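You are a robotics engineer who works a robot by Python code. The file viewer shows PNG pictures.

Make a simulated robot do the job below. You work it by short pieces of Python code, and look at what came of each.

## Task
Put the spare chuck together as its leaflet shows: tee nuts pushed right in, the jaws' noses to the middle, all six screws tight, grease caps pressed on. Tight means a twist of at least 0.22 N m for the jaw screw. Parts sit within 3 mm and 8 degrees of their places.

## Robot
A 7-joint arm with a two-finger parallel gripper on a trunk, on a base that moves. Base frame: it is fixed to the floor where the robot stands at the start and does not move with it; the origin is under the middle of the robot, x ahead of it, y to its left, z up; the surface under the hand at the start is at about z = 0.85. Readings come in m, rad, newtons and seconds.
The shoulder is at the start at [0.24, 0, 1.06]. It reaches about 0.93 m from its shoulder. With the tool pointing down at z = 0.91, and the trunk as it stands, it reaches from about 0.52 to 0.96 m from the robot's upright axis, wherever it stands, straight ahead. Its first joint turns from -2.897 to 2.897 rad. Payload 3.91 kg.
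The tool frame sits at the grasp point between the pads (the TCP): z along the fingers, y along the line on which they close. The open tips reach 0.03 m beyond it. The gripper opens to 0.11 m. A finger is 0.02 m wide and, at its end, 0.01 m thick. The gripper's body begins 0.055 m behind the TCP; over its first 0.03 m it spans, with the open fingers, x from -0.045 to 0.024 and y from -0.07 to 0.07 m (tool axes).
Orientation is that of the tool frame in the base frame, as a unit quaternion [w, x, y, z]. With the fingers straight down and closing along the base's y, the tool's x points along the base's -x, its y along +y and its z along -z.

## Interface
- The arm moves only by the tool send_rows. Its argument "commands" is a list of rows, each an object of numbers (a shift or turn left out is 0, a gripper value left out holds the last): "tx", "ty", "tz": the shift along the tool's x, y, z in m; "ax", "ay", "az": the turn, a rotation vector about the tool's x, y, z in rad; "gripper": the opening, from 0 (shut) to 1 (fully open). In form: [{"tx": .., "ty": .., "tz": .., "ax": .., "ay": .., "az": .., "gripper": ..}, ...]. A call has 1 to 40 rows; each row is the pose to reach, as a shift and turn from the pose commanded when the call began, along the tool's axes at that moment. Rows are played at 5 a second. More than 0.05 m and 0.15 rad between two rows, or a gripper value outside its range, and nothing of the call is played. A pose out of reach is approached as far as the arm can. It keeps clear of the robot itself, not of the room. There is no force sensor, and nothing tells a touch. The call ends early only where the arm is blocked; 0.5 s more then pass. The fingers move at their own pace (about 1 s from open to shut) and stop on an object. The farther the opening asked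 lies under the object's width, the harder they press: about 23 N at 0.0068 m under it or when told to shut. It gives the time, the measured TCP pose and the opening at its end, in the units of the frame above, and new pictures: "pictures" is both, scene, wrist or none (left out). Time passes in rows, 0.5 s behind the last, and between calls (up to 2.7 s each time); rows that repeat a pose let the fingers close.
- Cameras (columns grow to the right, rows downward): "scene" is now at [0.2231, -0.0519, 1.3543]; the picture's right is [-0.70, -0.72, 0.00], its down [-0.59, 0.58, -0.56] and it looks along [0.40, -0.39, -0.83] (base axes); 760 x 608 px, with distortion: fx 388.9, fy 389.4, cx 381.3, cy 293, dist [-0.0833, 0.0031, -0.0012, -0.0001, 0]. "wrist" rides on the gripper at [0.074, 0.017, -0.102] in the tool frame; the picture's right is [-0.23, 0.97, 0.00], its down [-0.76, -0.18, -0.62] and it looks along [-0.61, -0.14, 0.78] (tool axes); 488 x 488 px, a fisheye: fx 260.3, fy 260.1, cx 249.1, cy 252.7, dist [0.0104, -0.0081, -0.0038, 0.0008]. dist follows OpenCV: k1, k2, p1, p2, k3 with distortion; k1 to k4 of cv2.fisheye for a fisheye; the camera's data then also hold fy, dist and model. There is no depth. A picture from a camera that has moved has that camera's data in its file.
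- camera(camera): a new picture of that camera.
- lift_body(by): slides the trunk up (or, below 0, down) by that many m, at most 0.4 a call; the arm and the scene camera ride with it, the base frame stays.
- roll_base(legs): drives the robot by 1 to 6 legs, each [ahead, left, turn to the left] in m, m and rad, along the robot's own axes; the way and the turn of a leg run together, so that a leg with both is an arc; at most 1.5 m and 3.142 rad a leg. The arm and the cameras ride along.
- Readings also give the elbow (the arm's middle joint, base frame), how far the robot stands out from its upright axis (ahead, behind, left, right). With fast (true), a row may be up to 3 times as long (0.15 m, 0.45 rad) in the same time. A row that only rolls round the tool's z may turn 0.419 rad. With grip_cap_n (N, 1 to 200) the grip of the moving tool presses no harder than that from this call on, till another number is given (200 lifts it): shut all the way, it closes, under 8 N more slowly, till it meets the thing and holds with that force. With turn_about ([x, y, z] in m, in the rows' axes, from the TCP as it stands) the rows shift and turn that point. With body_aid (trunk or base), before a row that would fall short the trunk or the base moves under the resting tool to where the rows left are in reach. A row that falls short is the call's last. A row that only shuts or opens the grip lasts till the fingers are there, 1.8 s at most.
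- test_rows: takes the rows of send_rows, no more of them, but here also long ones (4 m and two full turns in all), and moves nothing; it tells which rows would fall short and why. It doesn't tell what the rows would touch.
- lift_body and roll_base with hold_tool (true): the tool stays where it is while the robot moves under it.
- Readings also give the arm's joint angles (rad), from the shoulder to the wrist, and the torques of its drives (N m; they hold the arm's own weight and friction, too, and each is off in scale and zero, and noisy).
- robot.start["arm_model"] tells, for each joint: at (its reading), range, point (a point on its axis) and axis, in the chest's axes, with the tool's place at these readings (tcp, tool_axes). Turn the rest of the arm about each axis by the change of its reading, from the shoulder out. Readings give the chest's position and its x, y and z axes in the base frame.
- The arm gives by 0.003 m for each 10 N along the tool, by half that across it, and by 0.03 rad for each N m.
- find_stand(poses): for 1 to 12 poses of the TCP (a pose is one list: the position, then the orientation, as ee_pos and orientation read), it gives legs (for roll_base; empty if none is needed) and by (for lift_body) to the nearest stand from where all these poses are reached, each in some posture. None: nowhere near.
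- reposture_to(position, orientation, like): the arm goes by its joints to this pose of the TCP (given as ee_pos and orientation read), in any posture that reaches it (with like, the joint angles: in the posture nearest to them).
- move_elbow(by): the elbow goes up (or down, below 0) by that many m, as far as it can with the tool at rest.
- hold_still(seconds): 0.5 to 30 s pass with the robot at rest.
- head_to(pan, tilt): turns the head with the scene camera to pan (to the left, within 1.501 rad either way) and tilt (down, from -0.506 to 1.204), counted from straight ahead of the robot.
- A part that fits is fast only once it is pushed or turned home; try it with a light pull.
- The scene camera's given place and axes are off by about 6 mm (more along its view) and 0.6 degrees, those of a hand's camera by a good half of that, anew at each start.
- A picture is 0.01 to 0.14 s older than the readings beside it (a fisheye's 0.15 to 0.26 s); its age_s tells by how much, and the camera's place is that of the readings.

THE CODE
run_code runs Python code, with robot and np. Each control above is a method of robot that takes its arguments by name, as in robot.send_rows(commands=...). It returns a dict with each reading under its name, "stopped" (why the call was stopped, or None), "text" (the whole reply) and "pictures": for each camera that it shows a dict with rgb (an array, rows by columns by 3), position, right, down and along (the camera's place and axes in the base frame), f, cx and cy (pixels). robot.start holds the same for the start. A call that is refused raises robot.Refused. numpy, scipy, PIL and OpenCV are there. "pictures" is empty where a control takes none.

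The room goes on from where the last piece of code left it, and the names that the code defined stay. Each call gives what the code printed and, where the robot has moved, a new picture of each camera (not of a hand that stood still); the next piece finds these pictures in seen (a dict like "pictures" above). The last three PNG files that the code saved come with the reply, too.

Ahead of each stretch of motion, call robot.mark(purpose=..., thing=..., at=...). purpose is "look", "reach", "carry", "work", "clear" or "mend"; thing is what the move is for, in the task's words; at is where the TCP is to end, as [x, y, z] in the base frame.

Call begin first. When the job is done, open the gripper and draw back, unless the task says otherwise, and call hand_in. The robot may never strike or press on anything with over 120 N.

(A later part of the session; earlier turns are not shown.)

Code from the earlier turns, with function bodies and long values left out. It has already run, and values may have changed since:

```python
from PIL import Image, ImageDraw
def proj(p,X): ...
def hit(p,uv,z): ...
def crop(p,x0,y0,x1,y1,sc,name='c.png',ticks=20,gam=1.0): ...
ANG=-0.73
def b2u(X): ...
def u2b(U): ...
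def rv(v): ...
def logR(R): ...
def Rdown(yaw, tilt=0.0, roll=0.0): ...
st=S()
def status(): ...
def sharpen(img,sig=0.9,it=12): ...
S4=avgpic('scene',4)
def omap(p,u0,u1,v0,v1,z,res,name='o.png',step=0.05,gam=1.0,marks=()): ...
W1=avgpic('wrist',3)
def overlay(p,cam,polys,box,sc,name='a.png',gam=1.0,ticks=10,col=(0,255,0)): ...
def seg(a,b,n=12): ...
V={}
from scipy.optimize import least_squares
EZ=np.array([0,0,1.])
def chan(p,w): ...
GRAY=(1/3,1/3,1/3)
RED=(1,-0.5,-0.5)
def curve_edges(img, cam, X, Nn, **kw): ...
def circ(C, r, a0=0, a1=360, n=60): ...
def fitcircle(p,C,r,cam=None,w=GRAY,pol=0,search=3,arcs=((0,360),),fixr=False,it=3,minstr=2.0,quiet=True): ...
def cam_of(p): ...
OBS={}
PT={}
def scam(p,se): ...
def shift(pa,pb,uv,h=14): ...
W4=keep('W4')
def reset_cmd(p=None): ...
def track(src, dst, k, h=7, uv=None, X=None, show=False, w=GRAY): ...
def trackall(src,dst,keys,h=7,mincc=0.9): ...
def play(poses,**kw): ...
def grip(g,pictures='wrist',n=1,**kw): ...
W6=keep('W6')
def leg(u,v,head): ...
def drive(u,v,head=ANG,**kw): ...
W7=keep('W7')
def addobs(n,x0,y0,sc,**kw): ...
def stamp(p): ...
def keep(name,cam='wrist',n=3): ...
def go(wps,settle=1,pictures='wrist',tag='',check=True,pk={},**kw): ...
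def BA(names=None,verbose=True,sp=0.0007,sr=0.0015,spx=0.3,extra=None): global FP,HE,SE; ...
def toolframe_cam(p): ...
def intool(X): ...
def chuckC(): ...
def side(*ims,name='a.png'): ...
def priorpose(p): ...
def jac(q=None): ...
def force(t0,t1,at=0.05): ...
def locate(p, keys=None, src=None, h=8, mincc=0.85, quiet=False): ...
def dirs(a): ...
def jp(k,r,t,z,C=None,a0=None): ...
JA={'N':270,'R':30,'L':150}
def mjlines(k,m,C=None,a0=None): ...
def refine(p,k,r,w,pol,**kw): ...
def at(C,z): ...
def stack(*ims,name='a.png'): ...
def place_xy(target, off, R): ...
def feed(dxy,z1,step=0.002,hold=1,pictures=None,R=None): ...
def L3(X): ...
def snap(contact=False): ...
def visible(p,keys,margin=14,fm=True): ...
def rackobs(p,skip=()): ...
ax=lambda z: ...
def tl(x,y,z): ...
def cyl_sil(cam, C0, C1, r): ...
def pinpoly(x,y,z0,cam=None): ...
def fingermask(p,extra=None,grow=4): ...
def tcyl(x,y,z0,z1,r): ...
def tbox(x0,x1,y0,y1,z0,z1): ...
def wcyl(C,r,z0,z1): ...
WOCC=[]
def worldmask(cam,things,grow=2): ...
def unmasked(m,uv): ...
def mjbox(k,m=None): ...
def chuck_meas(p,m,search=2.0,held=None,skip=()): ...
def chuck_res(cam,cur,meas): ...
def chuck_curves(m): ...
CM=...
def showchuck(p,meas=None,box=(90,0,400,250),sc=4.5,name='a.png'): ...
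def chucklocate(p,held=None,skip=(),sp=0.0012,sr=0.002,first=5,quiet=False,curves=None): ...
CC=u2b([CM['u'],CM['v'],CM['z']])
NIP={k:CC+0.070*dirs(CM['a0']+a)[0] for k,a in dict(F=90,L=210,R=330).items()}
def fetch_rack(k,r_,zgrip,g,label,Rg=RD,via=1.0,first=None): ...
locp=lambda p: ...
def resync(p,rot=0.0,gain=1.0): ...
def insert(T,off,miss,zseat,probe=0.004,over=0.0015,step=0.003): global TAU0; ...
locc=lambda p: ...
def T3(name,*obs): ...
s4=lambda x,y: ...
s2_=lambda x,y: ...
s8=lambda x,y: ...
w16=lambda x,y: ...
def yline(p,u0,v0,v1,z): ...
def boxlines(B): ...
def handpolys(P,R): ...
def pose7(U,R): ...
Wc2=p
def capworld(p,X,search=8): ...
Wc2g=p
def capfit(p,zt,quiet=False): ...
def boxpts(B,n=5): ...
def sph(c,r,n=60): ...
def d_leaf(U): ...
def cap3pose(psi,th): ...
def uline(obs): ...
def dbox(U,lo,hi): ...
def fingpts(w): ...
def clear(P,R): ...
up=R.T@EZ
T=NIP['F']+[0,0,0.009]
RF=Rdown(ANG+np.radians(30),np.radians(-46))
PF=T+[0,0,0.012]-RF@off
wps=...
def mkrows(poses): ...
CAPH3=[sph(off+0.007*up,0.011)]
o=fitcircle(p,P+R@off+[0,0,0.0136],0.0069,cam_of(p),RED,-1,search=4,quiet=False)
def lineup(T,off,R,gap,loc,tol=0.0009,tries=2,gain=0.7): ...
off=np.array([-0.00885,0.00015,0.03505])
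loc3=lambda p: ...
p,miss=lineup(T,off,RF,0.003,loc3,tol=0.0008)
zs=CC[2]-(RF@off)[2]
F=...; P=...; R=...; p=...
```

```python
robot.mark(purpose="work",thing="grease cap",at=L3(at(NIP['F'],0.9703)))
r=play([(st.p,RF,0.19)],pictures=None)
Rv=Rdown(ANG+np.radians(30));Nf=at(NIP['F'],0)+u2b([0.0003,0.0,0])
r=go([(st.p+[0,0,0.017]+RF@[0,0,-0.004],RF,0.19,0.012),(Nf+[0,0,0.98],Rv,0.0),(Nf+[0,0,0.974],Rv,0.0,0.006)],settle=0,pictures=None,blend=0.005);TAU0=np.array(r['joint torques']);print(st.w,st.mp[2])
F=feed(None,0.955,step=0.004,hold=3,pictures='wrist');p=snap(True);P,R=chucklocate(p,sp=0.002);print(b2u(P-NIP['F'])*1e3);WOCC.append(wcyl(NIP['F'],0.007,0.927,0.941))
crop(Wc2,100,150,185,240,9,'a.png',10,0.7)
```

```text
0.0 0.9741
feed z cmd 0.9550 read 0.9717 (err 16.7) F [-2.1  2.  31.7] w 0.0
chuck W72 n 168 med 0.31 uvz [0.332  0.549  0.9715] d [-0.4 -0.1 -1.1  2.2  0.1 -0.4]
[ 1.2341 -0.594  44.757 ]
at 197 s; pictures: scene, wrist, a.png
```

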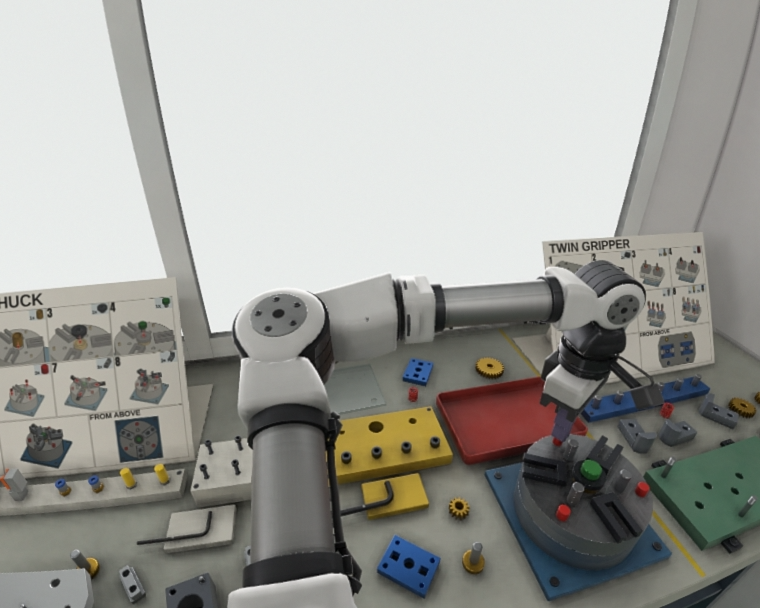

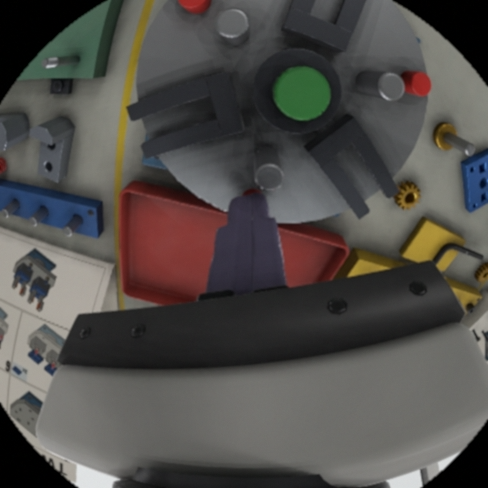

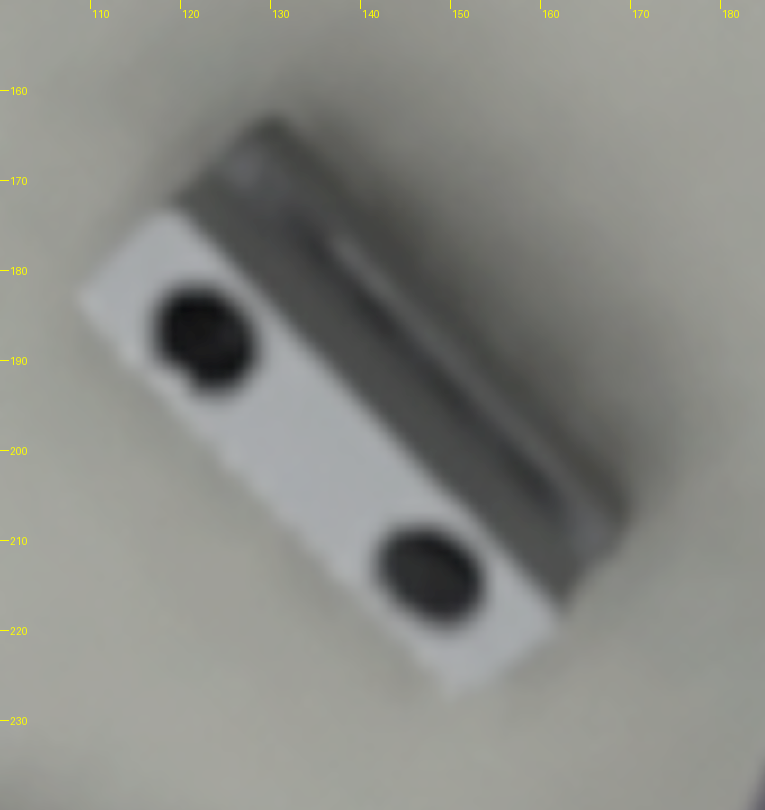

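```python
robot.mark(purpose="clear",thing="grease cap",at=L3(at(st.p,0.98)))
r=play([(at(st.p,z),None or st.R,None) for z in (0.962,0.971,0.978)],pictures=None)
def fitmodel(views,fn,par,free,searches=(3,2,1.5),w=GRAY,minstr=2.0,verbose=True,prior=None):
    # views: (picture, camera, mask or None, {curve name: polarity}); fn(par) -> {name:(points, outward normal)}
    par=dict(par)
    for srch in searches:
        cur=fn(par);ms=[]
        for p,cam,M,use in views:
            img=255*(np.maximum(chan(p,w),0)/255)**0.8;m=[]
            for n,pol in use.items():
                X,N=cur[n];e,ok,s=curve_edges(img,cam,X,np.broadcast_to(N,X.shape),search=srch,pol=pol,minstr=minstr)
                if M is not None: ok&=unmasked(M,proj(cam,X))
                if ok.any(): m.append((n,np.where(ok)[0],e[ok]))
            ms.append(m)
        def f(x):
            q=dict(par);q.update(zip(free,x));c=fn(q);r=np.concatenate([chuck_res(v[1],c,m) for v,m in zip(views,ms) if m]);s_=0.4*max(1,srch/2.5);r=np.sign(r)*s_*np.sqrt(np.log1p((r/s_)**2))
            return r if prior is None else np.r_[r,[0.6*(q[k]-v[0])/v[1] for k,v in prior.items()]]
        s=least_squares(f,[par[k] for k in free],x_scale=1e-3);par.update(zip(free,map(float,s.x)))
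    if verbose: print({k:round(par[k]*1e3,2) for k in free},'n',len(s.fun),'med %.2f'%np.median(np.abs(s.fun)))
    return par,ms
def showfit(view,fn,par,m=None,sc=7,pad=12,allc=False,gam=0.7):
    p,cam,M,use=view;cur=fn(par);uv=np.vstack([proj(cam,X) for X,N in cur.values()]);box=[int(v) for v in (*(uv.min(0)-pad),*(uv.max(0)+pad))]
    im=overlay(p,cam,[(X,(0,255,0) if n in use else (0,110,255)) for n,(X,N) in cur.items() if allc or n in use],box,sc,None,gam);d=ImageDraw.Draw(im)
    for n,i,e in m or []:
        for q in (e-box[:2])*sc: d.ellipse([q[0]-1.5,q[1]-1.5,q[0]+1.5,q[1]+1.5],fill=(255,0,0))
    return im
def frame(q):
    # part frame: origin (u,v,z), long axis at angle a (rad, bench frame), pitch b about its cross axis, roll c
    ex,ey=dirs(np.degrees(q['a']));return u2b([q['u'],q['v'],q['z']]),np.stack([ex,ey,EZ],1)@rv([0,-q.get('b',0),0])@rv([q.get('c',0),0,0])
def nutcurves(q):
    O,A=frame(q);P=lambda x,y,z:O+A@[x,y,z];L,nw,fw,fh,H=q['L']/2,q['nw']/2,q['fw']/2,q['fh'],q['H'];o={};m=0.002
    for s,n in((1,'P'),(-1,'M')):
        o['top'+n]=(seg(P(-L+m,s*nw,H),P(L-m,s*nw,H),14),s*A[:,1]);o['end'+n]=(seg(P(s*L,-nw+m,H),P(s*L,nw-m,H),5),s*A[:,0])
        o['fl'+n]=(seg(P(-L+m,s*fw,fh),P(L-m,s*fw,fh),14),s*A[:,1]);o['bot'+n]=(seg(P(-L+m,s*fw,0),P(L-m,s*fw,0),14),s*A[:,1]);o['bend'+n]=(seg(P(s*L,-fw+m,0),P(s*L,fw-m,0),6),s*A[:,0])
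        o['root'+n]=(seg(P(-L+m,s*nw,fh),P(L-m,s*nw,fh),14),s*A[:,1])
        a=np.linspace(0,2*np.pi,20);D=np.cos(a)[:,None]*A[:,0]+np.sin(a)[:,None]*A[:,1];o['hole'+n]=(P(s*q['hs']/2+q.get('ho',0),0,H)+q['hr']*D,D)
    return o
NUT=dict(u=-0.573,v=0.4533,z=0.85,a=0.0,L=0.043,nw=0.0115,fw=0.017,fh=0.005,H=0.0145,hs=0.025,hr=0.0042,ho=0.0)
for q in (Wc2,Wc2g): q['stand']=2
trackall(W4,Wc2,['n1a','n1b'],7,0.8);trackall(W4,Wc2g,['n1a','n1b'],7,0.8)
for q in (Wc2,Wc2g):
    P,R=priorpose(q);q['pose']=(P-[0,0,0.0005],R);print([b2u(hit(cam_of(q),OBS[(q['name'],k)],0.864)) for k in('n1a','n1b') if (q['name'],k) in OBS])
print(b2u(PT['n1a']),b2u(PT['n1b']))
side(*[showfit((q,cam_of(q),None,{}),nutcurves,NUT,allc=True,sc=5.5) for q in (W4,Wc2,Wc2g)])
```

```text
[array([-0.5613,  0.451 ,  0.864 ]), array([-0.5868,  0.451 ,  0.864 ])]
[array([-0.5616,  0.4512,  0.864 ]), array([-0.5872,  0.4512,  0.864 ])]
[-0.5616  0.4519  0.8628] [-0.5873  0.4519  0.8628]
at 198 s; pictures: scene, wrist, a.png
```

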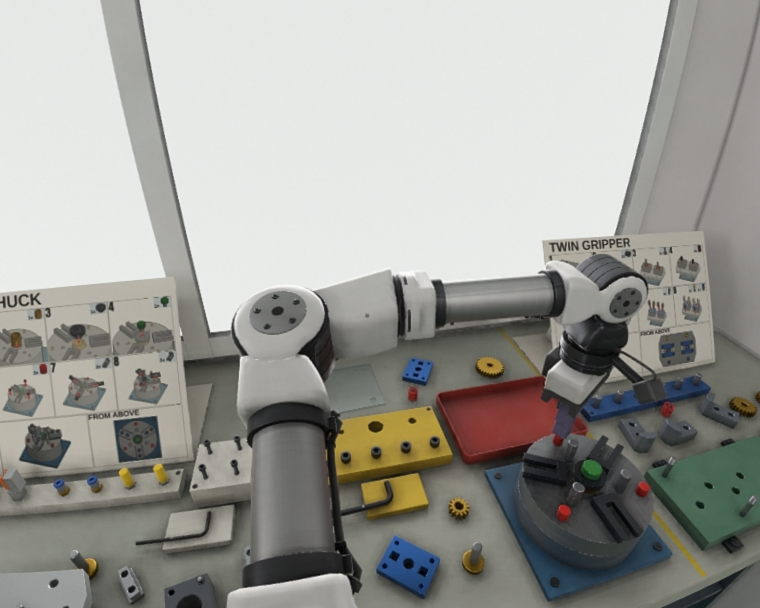

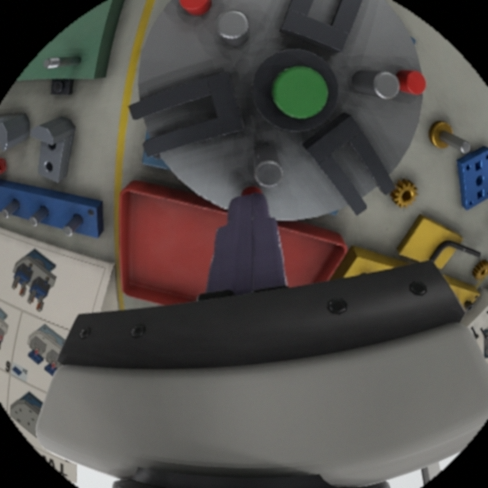

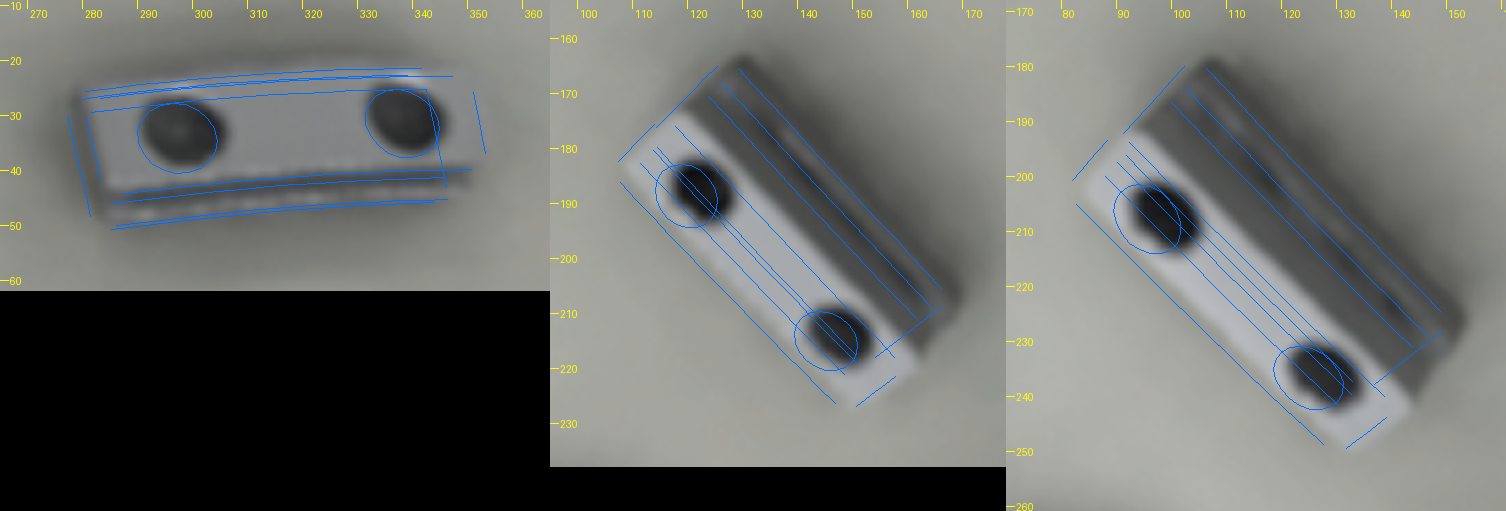

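```python
NUT.update(u=-0.5745,v=0.4515,H=0.014,hs=0.0256)
for q in (Wc2,Wc2g): locate(q)
vs=[(W4,cam_of(W4),None,dict(holeP=1,holeM=1,topP=-1,endP=-1,bendP=1)),(Wc2,cam_of(Wc2),None,dict(holeP=1,holeM=1,topP=-1,topM=-1,botM=1,flM=-1,endM=-1,endP=-1)),(Wc2g,cam_of(Wc2g),None,dict(holeP=1,holeM=1,topP=-1,topM=-1,botM=1,flM=-1,endM=-1,endP=-1)),(W1,cam_of(W1),None,dict(holeP=1,holeM=1,bendP=1))]
NUT,ms=fitmodel(vs,nutcurves,NUT,['u','v','a','L','nw','fw','fh','H','hs','hr','ho'],searches=(2,1.5,1.5),minstr=1.5)
side(*[showfit(v,nutcurves,NUT,m,sc=6.5) for v,m in list(zip(vs,ms))[:3]])
W35=V['W35'];ims=[]
for q,box,sc in ((V['W46'],(125,205,185,290),8),(V['W41'],(310,155,375,235),8),(V['W61'],(325,160,395,235),8)):
    q2=dict(q);q2['rgb']=sharpen(q['f32'],0.9,12);ims.append(crop(q2,*box,sc,None,10,0.5))
side(*ims,name='b.png')
```

```text
locate W59 n 2 rms 0.06 max 0.06 uvz [-0.6162  0.3896  0.9086] d [ 0.4  0.1 -0.8  0.1  0.   0. ]
locate W60 n 2 rms 0.05 max 0.06 uvz [-0.6187  0.3864  0.8821] d [ 0.1 -0.2 -1.1  0.1  0.1  0. ]
{'u': -574.03, 'v': 452.25, 'a': 0.94, 'L': 43.48, 'nw': 12.51, 'fw': 20.52, 'fh': 4.93, 'H': 12.99, 'hs': 24.89, 'hr': 4.23, 'ho': -0.09} n 323 med 0.17
at 198 s; pictures: a.png, b.png
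```

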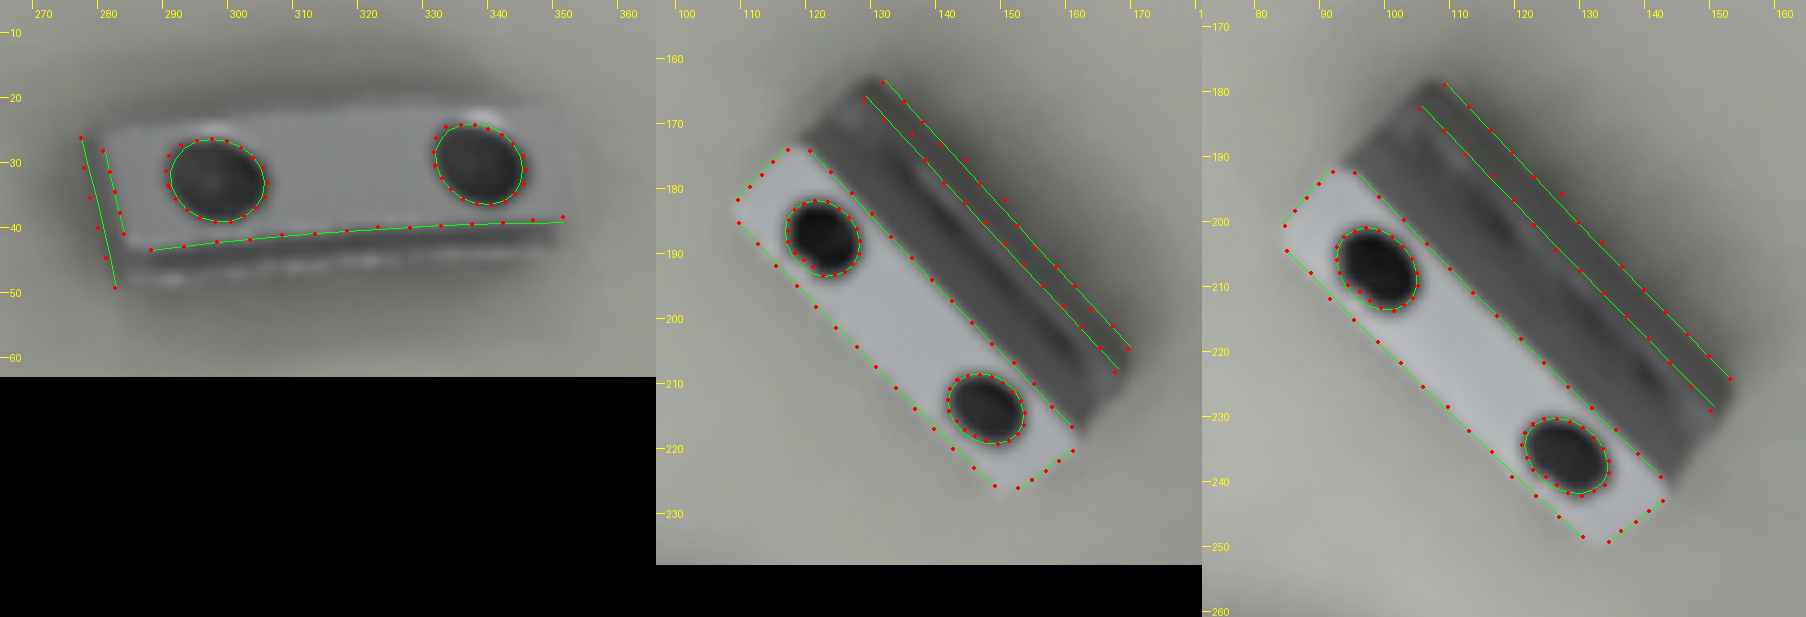

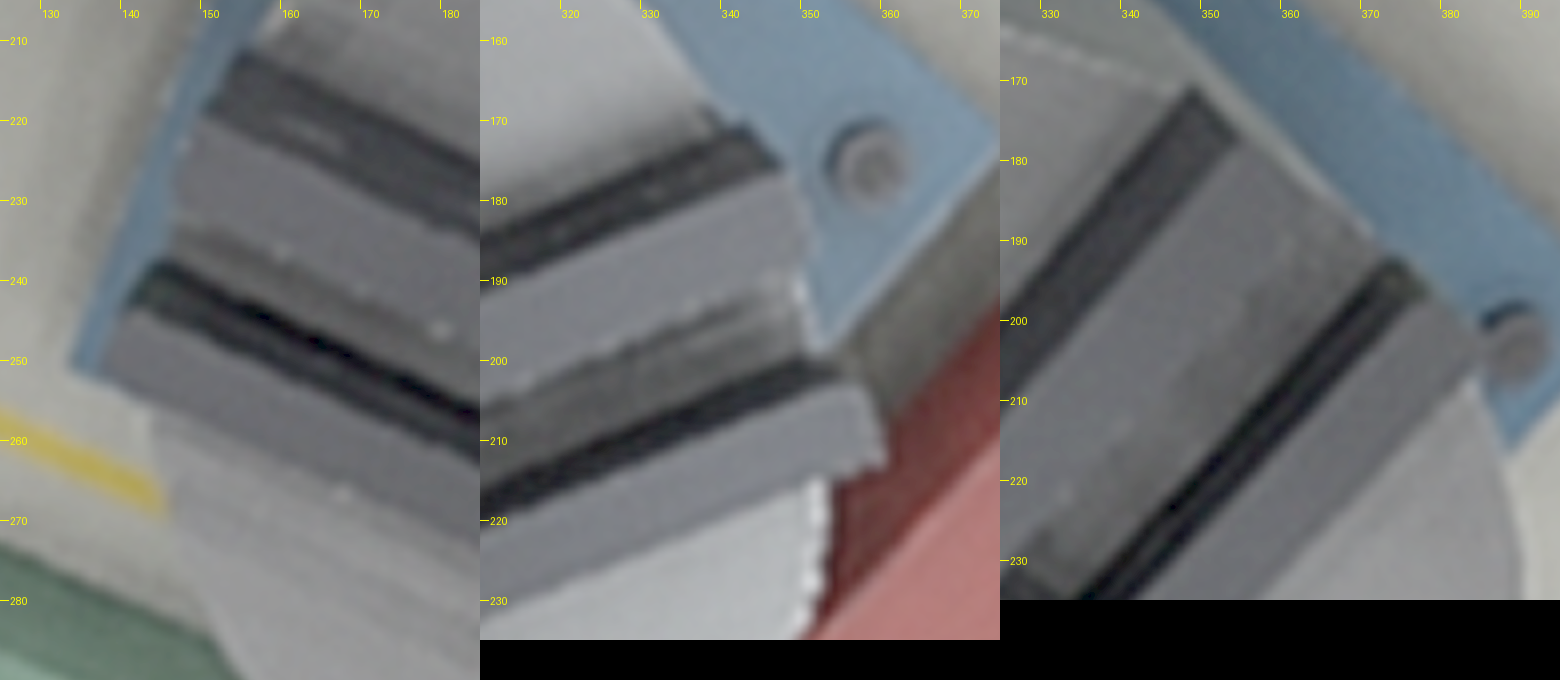

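```python
print([(k,V[k]['t']) for k in V if k[0]=='W' and 140<V[k]['t']<160])
q=V['W58'];q2=cam_of(q)|{'rgb':q['rgb']}
a=omap(cam_of(W7)|{'rgb':W7['rgb']},-0.2,0.02,0.42,0.62,0.863,0.0004,None,0.02,0.8)
b=omap(q2,-0.33,0.0,0.42,0.62,0.863,0.0004,None,0.02,0.8)
c=omap(cam_of(S4)|{'rgb':S4['rgb']},-0.35,-0.02,0.40,0.60,0.863,0.0004,None,0.02,0.8)
d=omap(cam_of(W6)|{'rgb':W6['rgb']},-0.36,-0.14,0.40,0.60,0.863,0.0004,None,0.02,0.8)
side(a,b,name='a.png');side(d,c,name='b.png')
```

```text
[('W58', 144.5), ('W59', 149.4), ('W60', 151.3), ('W61', 158.2), ('W62', 159.5)]
at 198 s; pictures: a.png, b.png
```

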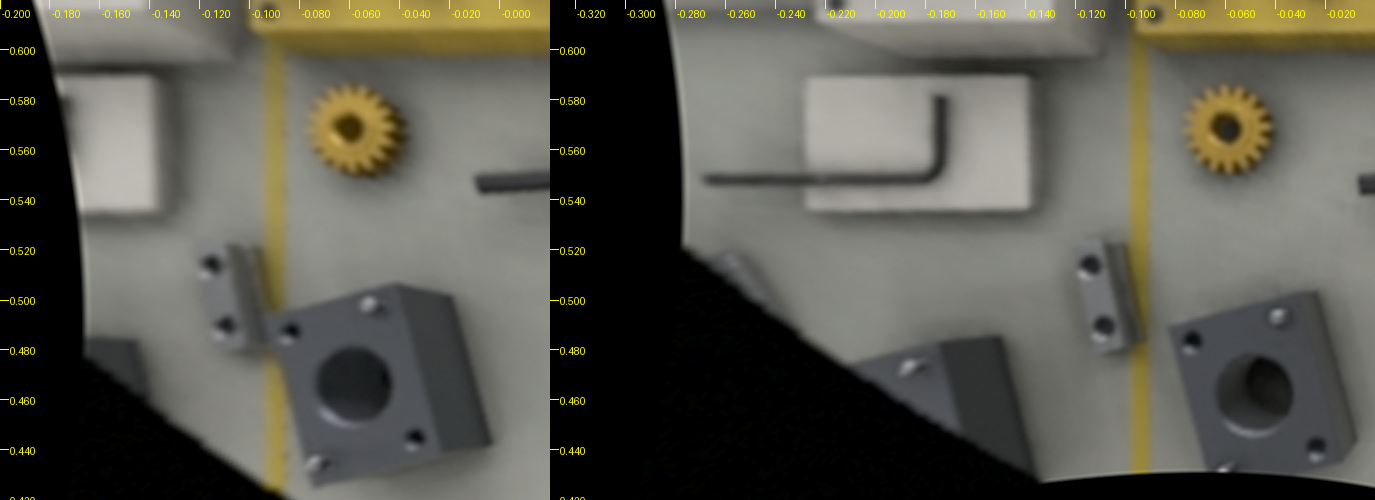

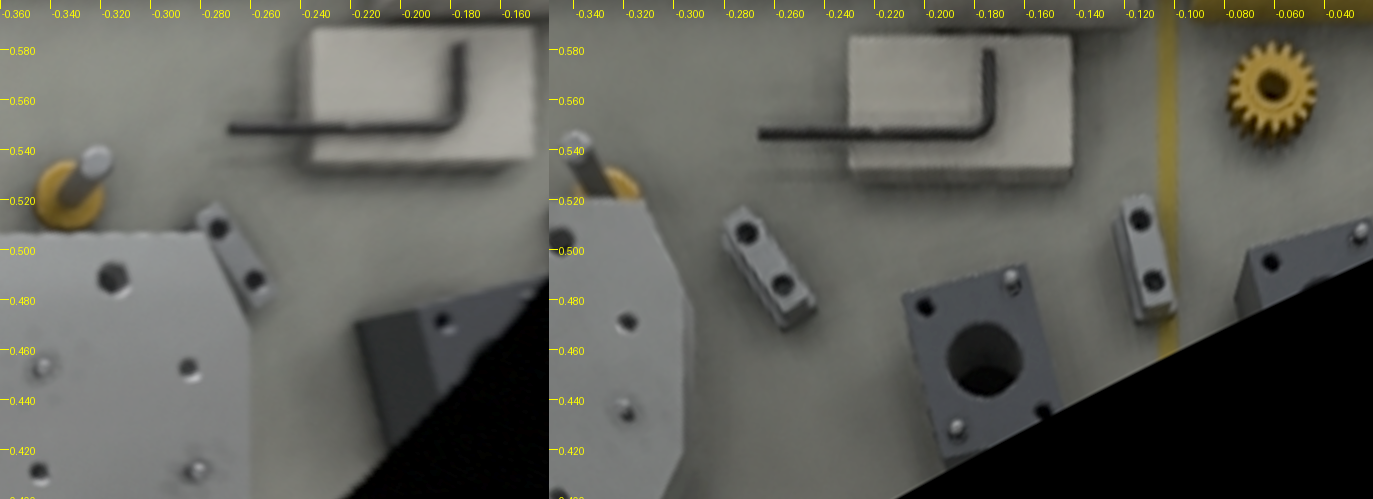

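```python
def Rh(h,tilt=0.0): return Rdown(ANG+np.radians(h-90),np.radians(tilt))   # h: bench angle toward which the hand camera looks
def autouse(cam,q,fn=None):
    cur=nutcurves(q);u=dict(holeP=1,holeM=1)
    for s in 'PM':
        for a,b in(('top','bot'),('end','bend')):
            X,N=cur[a+s];d=cam['position']-X.mean(0);f=d@N/np.linalg.norm(d);u[a+s]=-1
    return u
def fitnut(p,q,cam=None,free=('u','v','a'),first=5,mask=True,**kw):
    cam=cam or cam_of(p);M=fingermask(p,grow=2) if mask else None
    if first>3:
        q,_=fitmodel([(p,cam,M,dict(holeP=1,holeM=1))],nutcurves,q,list(free),searches=(first,3),verbose=False)
    v=(p,cam,M,autouse(cam,q));q,ms=fitmodel([v],nutcurves,q,list(free),searches=(2,1.5),**kw);return q,v,ms[0]
NUT.update(nw=0.0123,L=0.0433,ho=0.0,hs=0.025)
n3=dict(NUT,u=-0.1115,v=0.5015,a=np.radians(102))
GX=0.0155;ZG=0.8863
def nutgrip(q):
    O,A=frame(q);return at(O+GX*A[:,0],ZG),Rh(np.degrees(q['a']))
G,Rg=nutgrip(n3)
robot.mark(purpose="reach",thing="tee nut",at=L3(G))
r=go([(at(st.p,1.01),None,0.1),(u2b([0.08,0.58,1.02]),Rh(110),0.22),(at(G,0.98),Rg,0.22),(at(G,0.912),Rg,0.22,0.03)],settle=3,blend=0.06);status()
p=snap();P,R=priorpose(p);p['pose']=(P-[0,0,0.0007],R)
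n3,v,m=fitnut(p,n3);showfit(v,nutcurves,n3,m,sc=8,pad=25).save('a.png')
```

```text
t 201.9 stopped None | uvz [-0.1139  0.5159  0.913 ] err mm [-1.1 -0.1  1. ] rot mrad [2.4 1.4 3. ] w 0.0244 
 q [-1.503  1.63   1.372  2.398  1.381  1.663  2.018] base [-0.008, 0.0326, -0.732] chest z 1.0522 elbow [-0.3774  0.2695  1.0796]
{'u': -111.24, 'v': 503.04, 'a': 1777.13} n 77 med 0.22
at 202 s; pictures: scene, wrist, a.png
```

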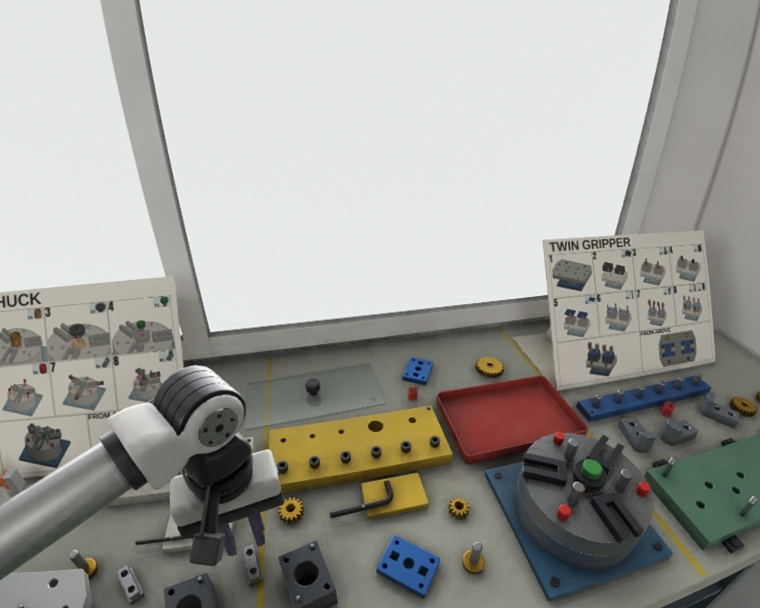

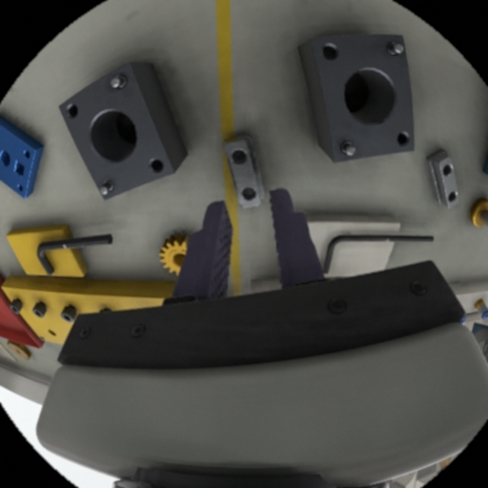

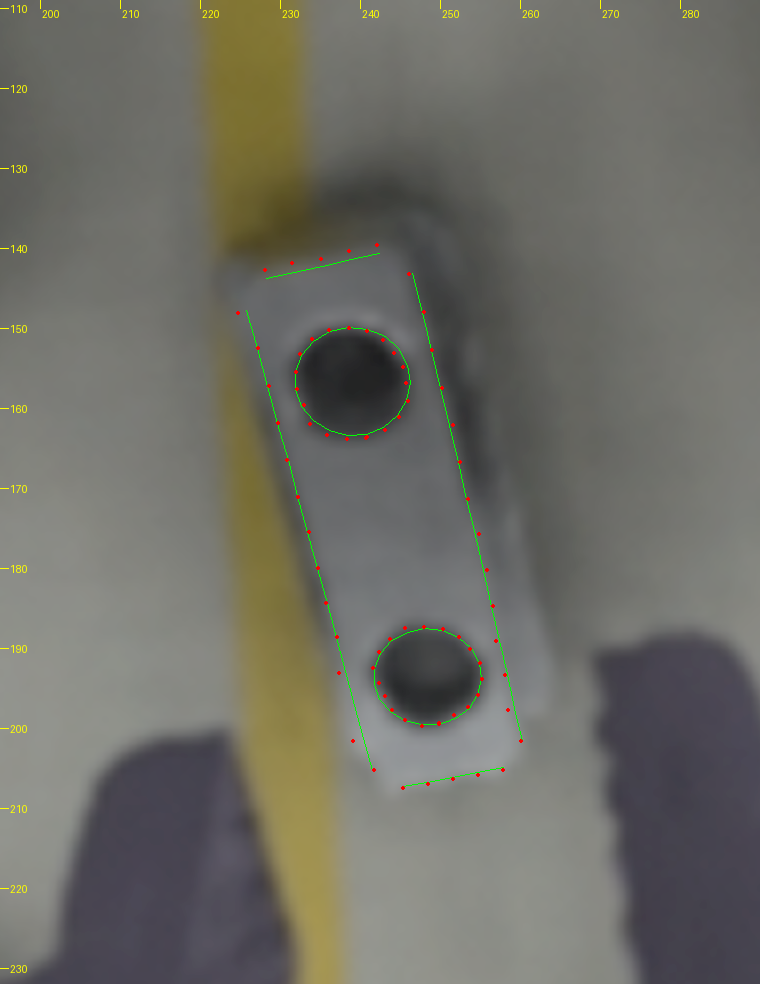

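```python
resync(p,0.7);ZG=0.8867;G,Rg=nutgrip(n3)
r=go([(G+[0,0,0.012],Rg,0.22,0.012),(G,Rg,0.22,0.008)],settle=0,acc=0.008,pictures=None)
r=grip(0.0,n=2);print('width',st.w);p=snap();Wn=p;P,R=priorpose(p);P=P-[0,0,0.0007];p['pose']=(P,R);print(b2u(P),logR(R@Rg.T)*1e3)
n3b,v,m=fitnut(p,n3,first=4);n3c,_,_=fitnut(p,n3b,first=2,free=('u','v','a','z','L','nw'))
def nut_in_tool(q,P,R):
    O,A=frame(q);return R.T@(O-P),R.T@A
no,nA=nut_in_tool(n3b,P,R);print('nut origin in tool',no*1e3,'axis',nA[:,0],'up',nA[:,2])
showfit(v,nutcurves,n3b,m,sc=8,pad=20).save('a.png')
```

```text
width 0.0119
[-0.1146  0.5176  0.8868] [ 1.433   1.046  -0.6981]
{'u': -111.76, 'v': 502.58, 'a': 1769.46} n 52 med 0.31
{'u': -111.84, 'v': 501.94, 'a': 1766.05, 'z': 851.65, 'L': 44.06, 'nw': 12.42} n 51 med 0.26
nut origin in tool [15.2493  0.2222 36.7947] axis [-1.     -0.007  -0.0016] up [ 0.0016  0.0007 -1.    ]
at 204 s; pictures: scene, wrist, a.png
```

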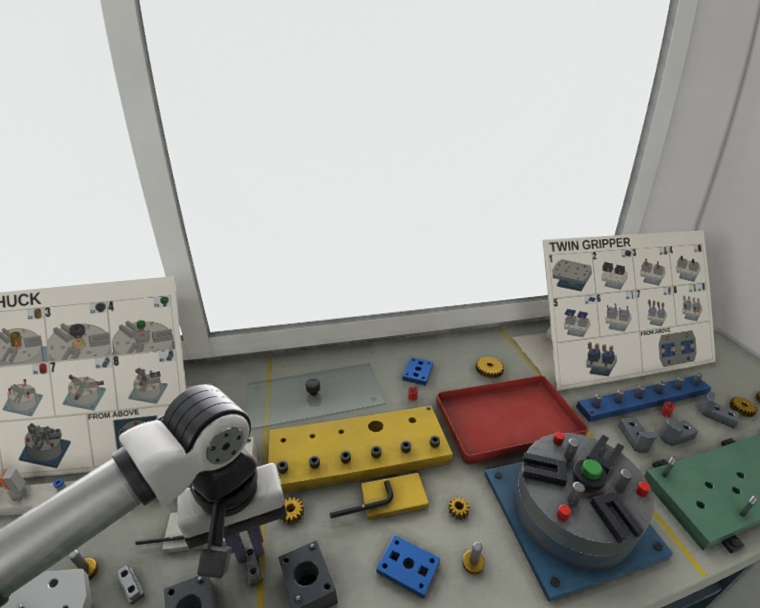

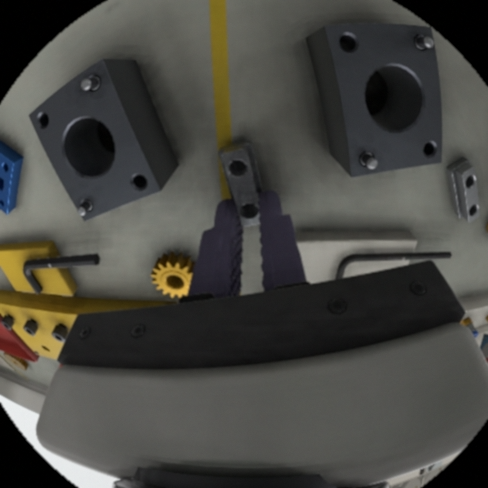

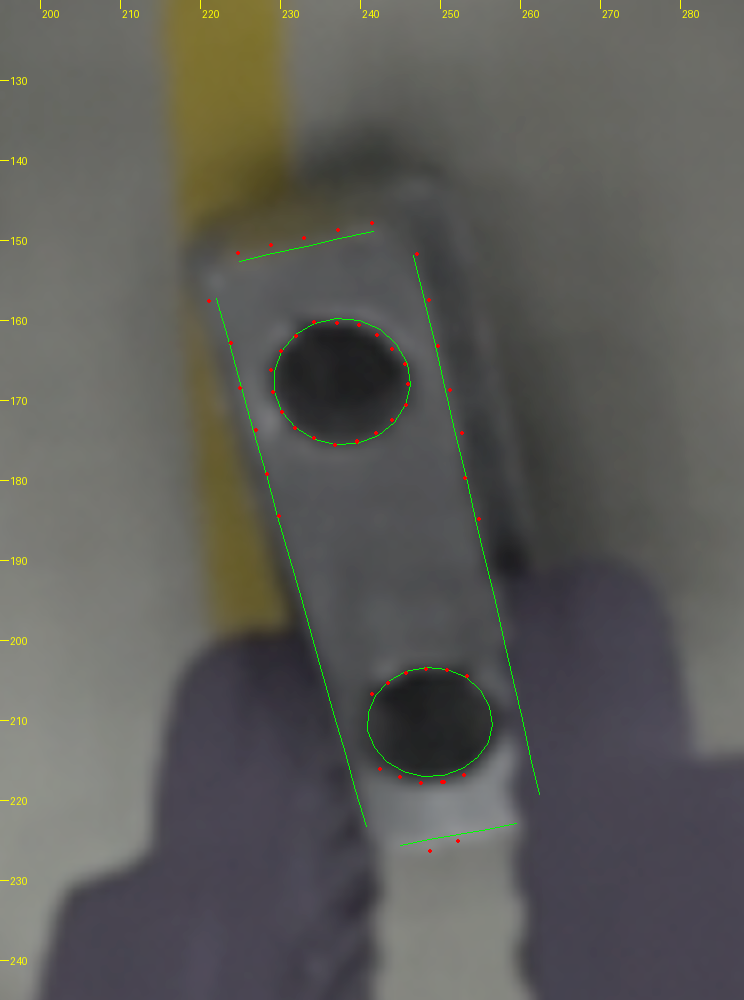

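```python
resync(Wn,0.5)
def slot(k):
    er,et=dirs(CM['a0']+JA[k]);return er,et,CM['a0']+JA[k]
def nutpose(k,nose,rr,t,h,alpha):
    # TCP pose that puts the tool point nose (the nut's bottom front edge) at radius rr, side t, height h over the face
    er,et,ang=slot(k);R=Rh(ang,alpha);return CC+rr*er+t*et+h*EZ-R@nose,R
def slotco(k,X):
    er,et,ang=slot(k);d=X-CC;return np.array([d@er,d@et,d[2]])
nose=np.array([0.0375,0.0003,0.0368]);K='R';AL=10
Q,Rq=nutpose(K,nose,0.0846+0.0075,0,0,AL)
robot.mark(purpose="carry",thing="tee nut",at=L3(nutpose(K,nose,0.06,0,0,0)[0]))
r=go([(at(st.p,0.97),None,None),(u2b([0.1,0.58,1.03]),Rh(80),None),(Q+[0,0,0.07],Rq,None),(Q,Rq,None,0.02)],settle=3,blend=0.05);status()
NUTH=[tbox(-0.008,0.039,-0.011,0.011,0.022,0.038)]
p=snap();P,R=chucklocate(p,NUTH);print('nose in slot frame',slotco(K,P+R@nose)*1e3)
def nutworld(P,R,no,nA):
    O=P+R@no;A=R@nA;U=b2u(O);ex=b2u(A[:,0]);a=np.arctan2(ex[1],ex[0]);b=np.arcsin(ex[2]);return dict(NUT,u=U[0],v=U[1],z=U[2],a=a,b=b,c=float(np.arcsin(A[2,1])))
q=nutworld(P,R,no,nA);q,v,m=fitnut(p,q,first=2)
side(showfit(v,nutcurves,q,m,sc=6,pad=45,allc=True),showchuck(p,p['meas'],(60,0,420,260),2.6,None))
```

```text
t 208.7 stopped None | uvz [0.437  0.5414 0.9688] err mm [ 0.3 -0.1 -0.6] rot mrad [-3.6 -1.5  2. ] w 0.0119 
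 q [0.091 1.817 1.499 1.644 1.436 1.489 2.431] base [-0.008, 0.0326, -0.732] chest z 1.0537 elbow [0.0457 0.5567 1.1443]
code65:46: RuntimeWarning: invalid value encountered in divide
  sidepx=np.abs(((proj(cam,X-EZ*m['h']*(1 if n[1]!='b' else -1))-uv)*(lambda d:d/np.linalg.norm(d,axis=1)[:,None])(proj(cam,X+N*1e-4)-uv)).sum(1))
chuck W75 n 72 med 0.39 uvz [0.4364 0.5416 0.9682] d [ 0.6  0.1 -0.9 -0.   0.4  0.4]
nose in slot frame [91.842   0.7709 -1.3129]
{'u': 428.49, 'v': 537.5, 'a': 526.15} n 50 med 0.18
at 209 s; pictures: scene, wrist, a.png
```

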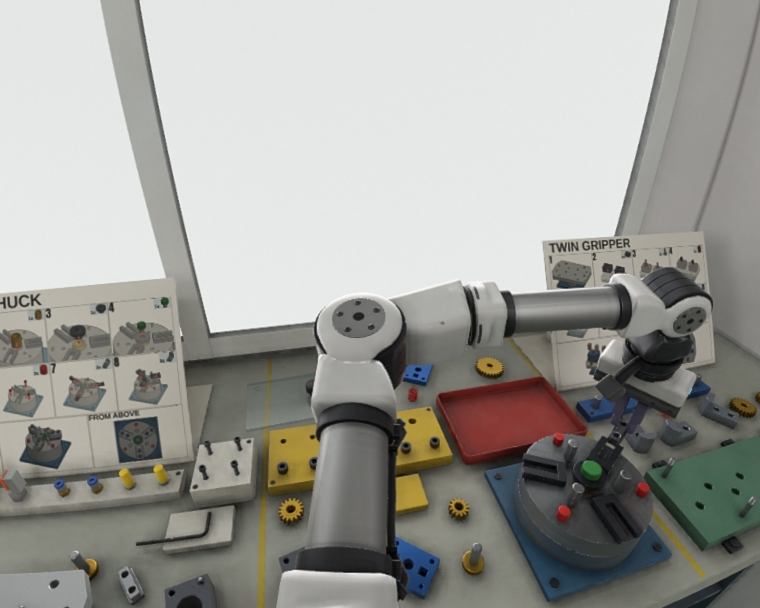

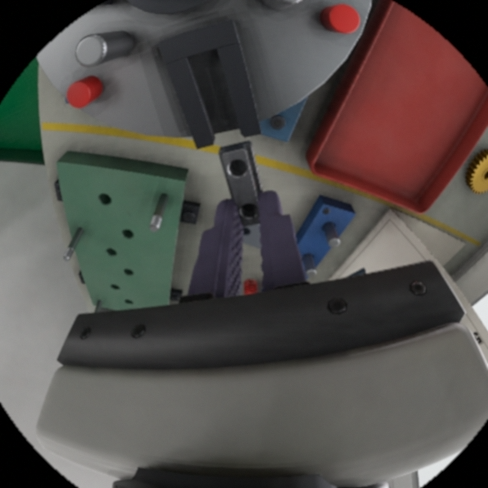

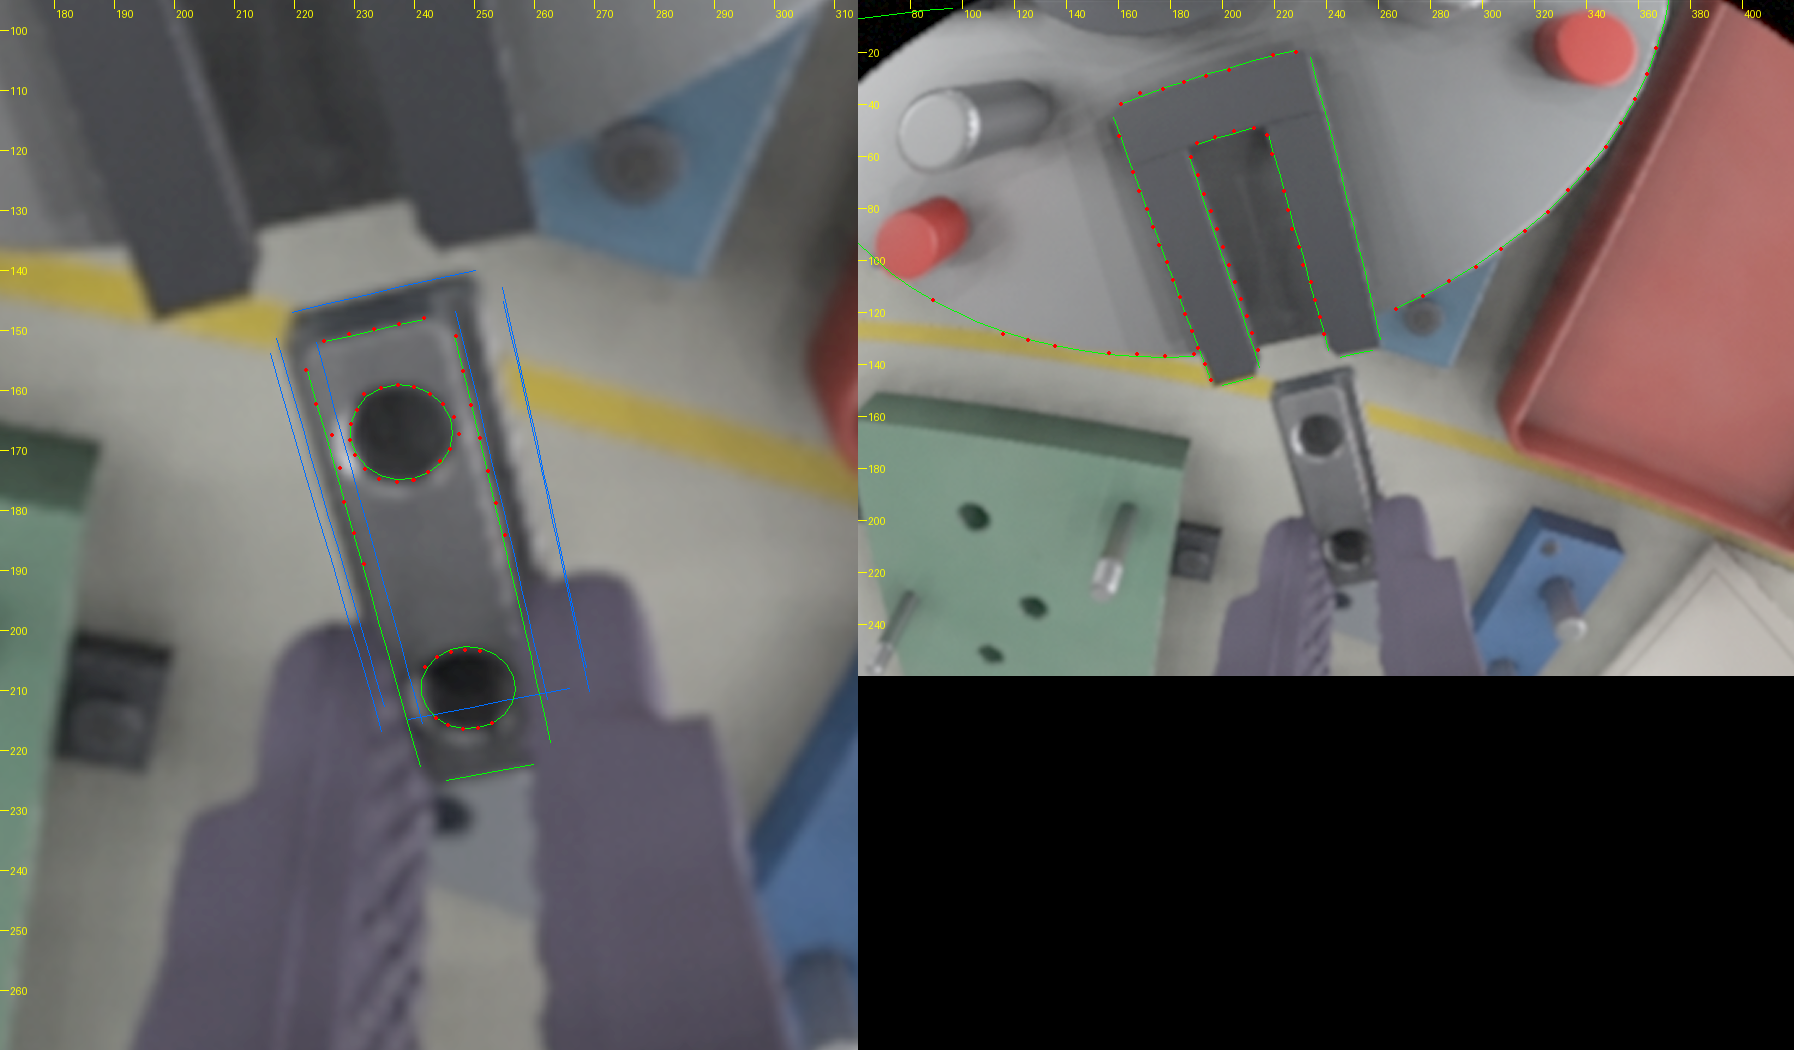

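```python
NUT.update(fw=0.0175,L=0.044)
def nose_of(q,P,R):
    O,A=frame(q);return R.T@(O-A[:,0]*q['L']/2-P)
q['L']=0.044;nose=nose_of(q,P,R);print('nose in tool',nose*1e3,'slot frame',slotco(K,P+R@nose)*1e3,'angle err',np.degrees(q['a'])-slot(K)[2])
resync(p,0.7,0.8);TAU0=np.array(st.last['joint torques'])
def sforce(k,tau=None):
    F=u2b(force(TAU0,st.last['joint torques'] if tau is None else tau,at=0.035));er,et,_=slot(k);return np.round([F@er,F@et,F[2]],1)
def nutrows(k,rows): return [(*nutpose(k,nose,*r),None) for r in rows]
r=play(nutrows(K,[(0.089,0,0.0002,10),(0.0865,0,0.0002,10),(0.0845,0,0.0002,10),(0.083,0,0.0002,9),(0.0815,0,0.0002,8)]+[(0.081,0,0.0002,7)]*4))
p=snap(True);P,R=chucklocate(p,NUTH);print('nose',slotco(K,P+R@nose)*1e3,'F (out,side,up)',sforce(K))
```

```text
nose in tool [37.6146  0.5394 36.7653] slot frame [91.7224  1.01   -1.2987] angle err -0.08325596194940843
chuck W76 n 84 med 0.53 uvz [0.4295 0.5365 0.9693] d [ 1.3  0.6 -0.4  0.3  1.8  1.6]
nose [80.7694  0.1748  1.5519] F (out,side,up) [0.6 1.8 1.3]
at 211 s; pictures: scene, wrist
```

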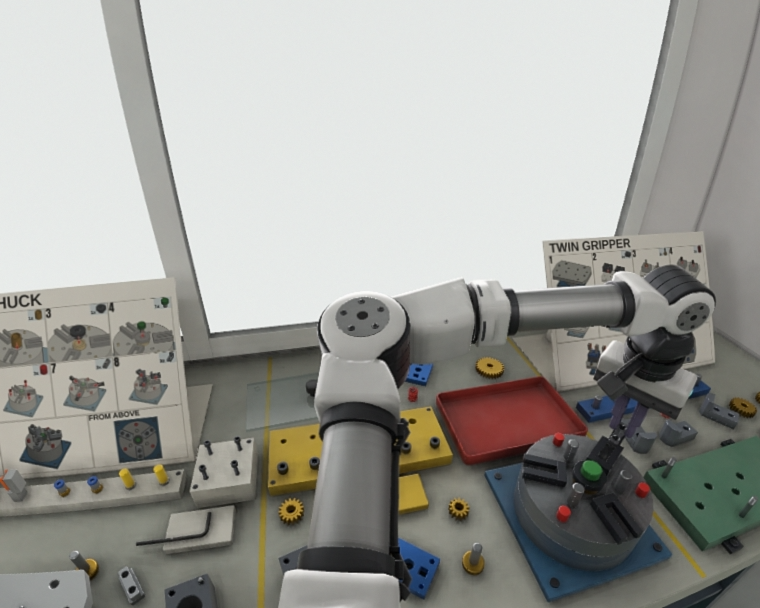

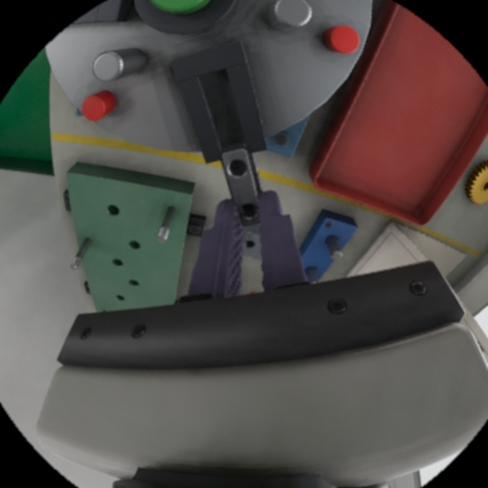

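```python
r=play(nutrows(K,[(0.080,0,0.0,4),(0.0785,0,0.0,1.5),(0.076,0,0.0,0),(0.073,0,0.0,0),(0.073,0,0.0,0)]),pictures=None);F=sforce(K);print(F,(st.mp-st.p)*1e3)
if F[0]<6:
    r=play(nutrows(K,[(0.069,0,0.0,0),(0.064,0,0.0,0),(0.0605,0,0.0,0)]+[(0.060,0,0.0,0)]*3))
    p=snap(True);P,R=chucklocate(p,NUTH);print('nose',slotco(K,P+R@nose)*1e3,'F (out,side,up)',sforce(K))
    q=nutworld(P,R,no,nA);q,v,m=fitnut(p,q,first=2);side(showfit(v,nutcurves,q,m,sc=5,pad=30),showchuck(p,p['meas'],(60,0,420,260),2.6,None))
```

```text
[0.5 1.  0.7] [ 0.3508 -0.0695  2.6405]
chuck W77 n 108 med 0.40 uvz [0.4144 0.528  0.9658] d [ 0.5  2.1 -0.4 -0.1  2.8  1.8]
nose [58.7071  0.1855  2.4511] F (out,side,up) [0.5 0.4 0.2]
{'u': 400.81, 'v': 520.34, 'a': 527.27} n 50 med 0.21
at 213 s; pictures: scene, wrist, a.png
```

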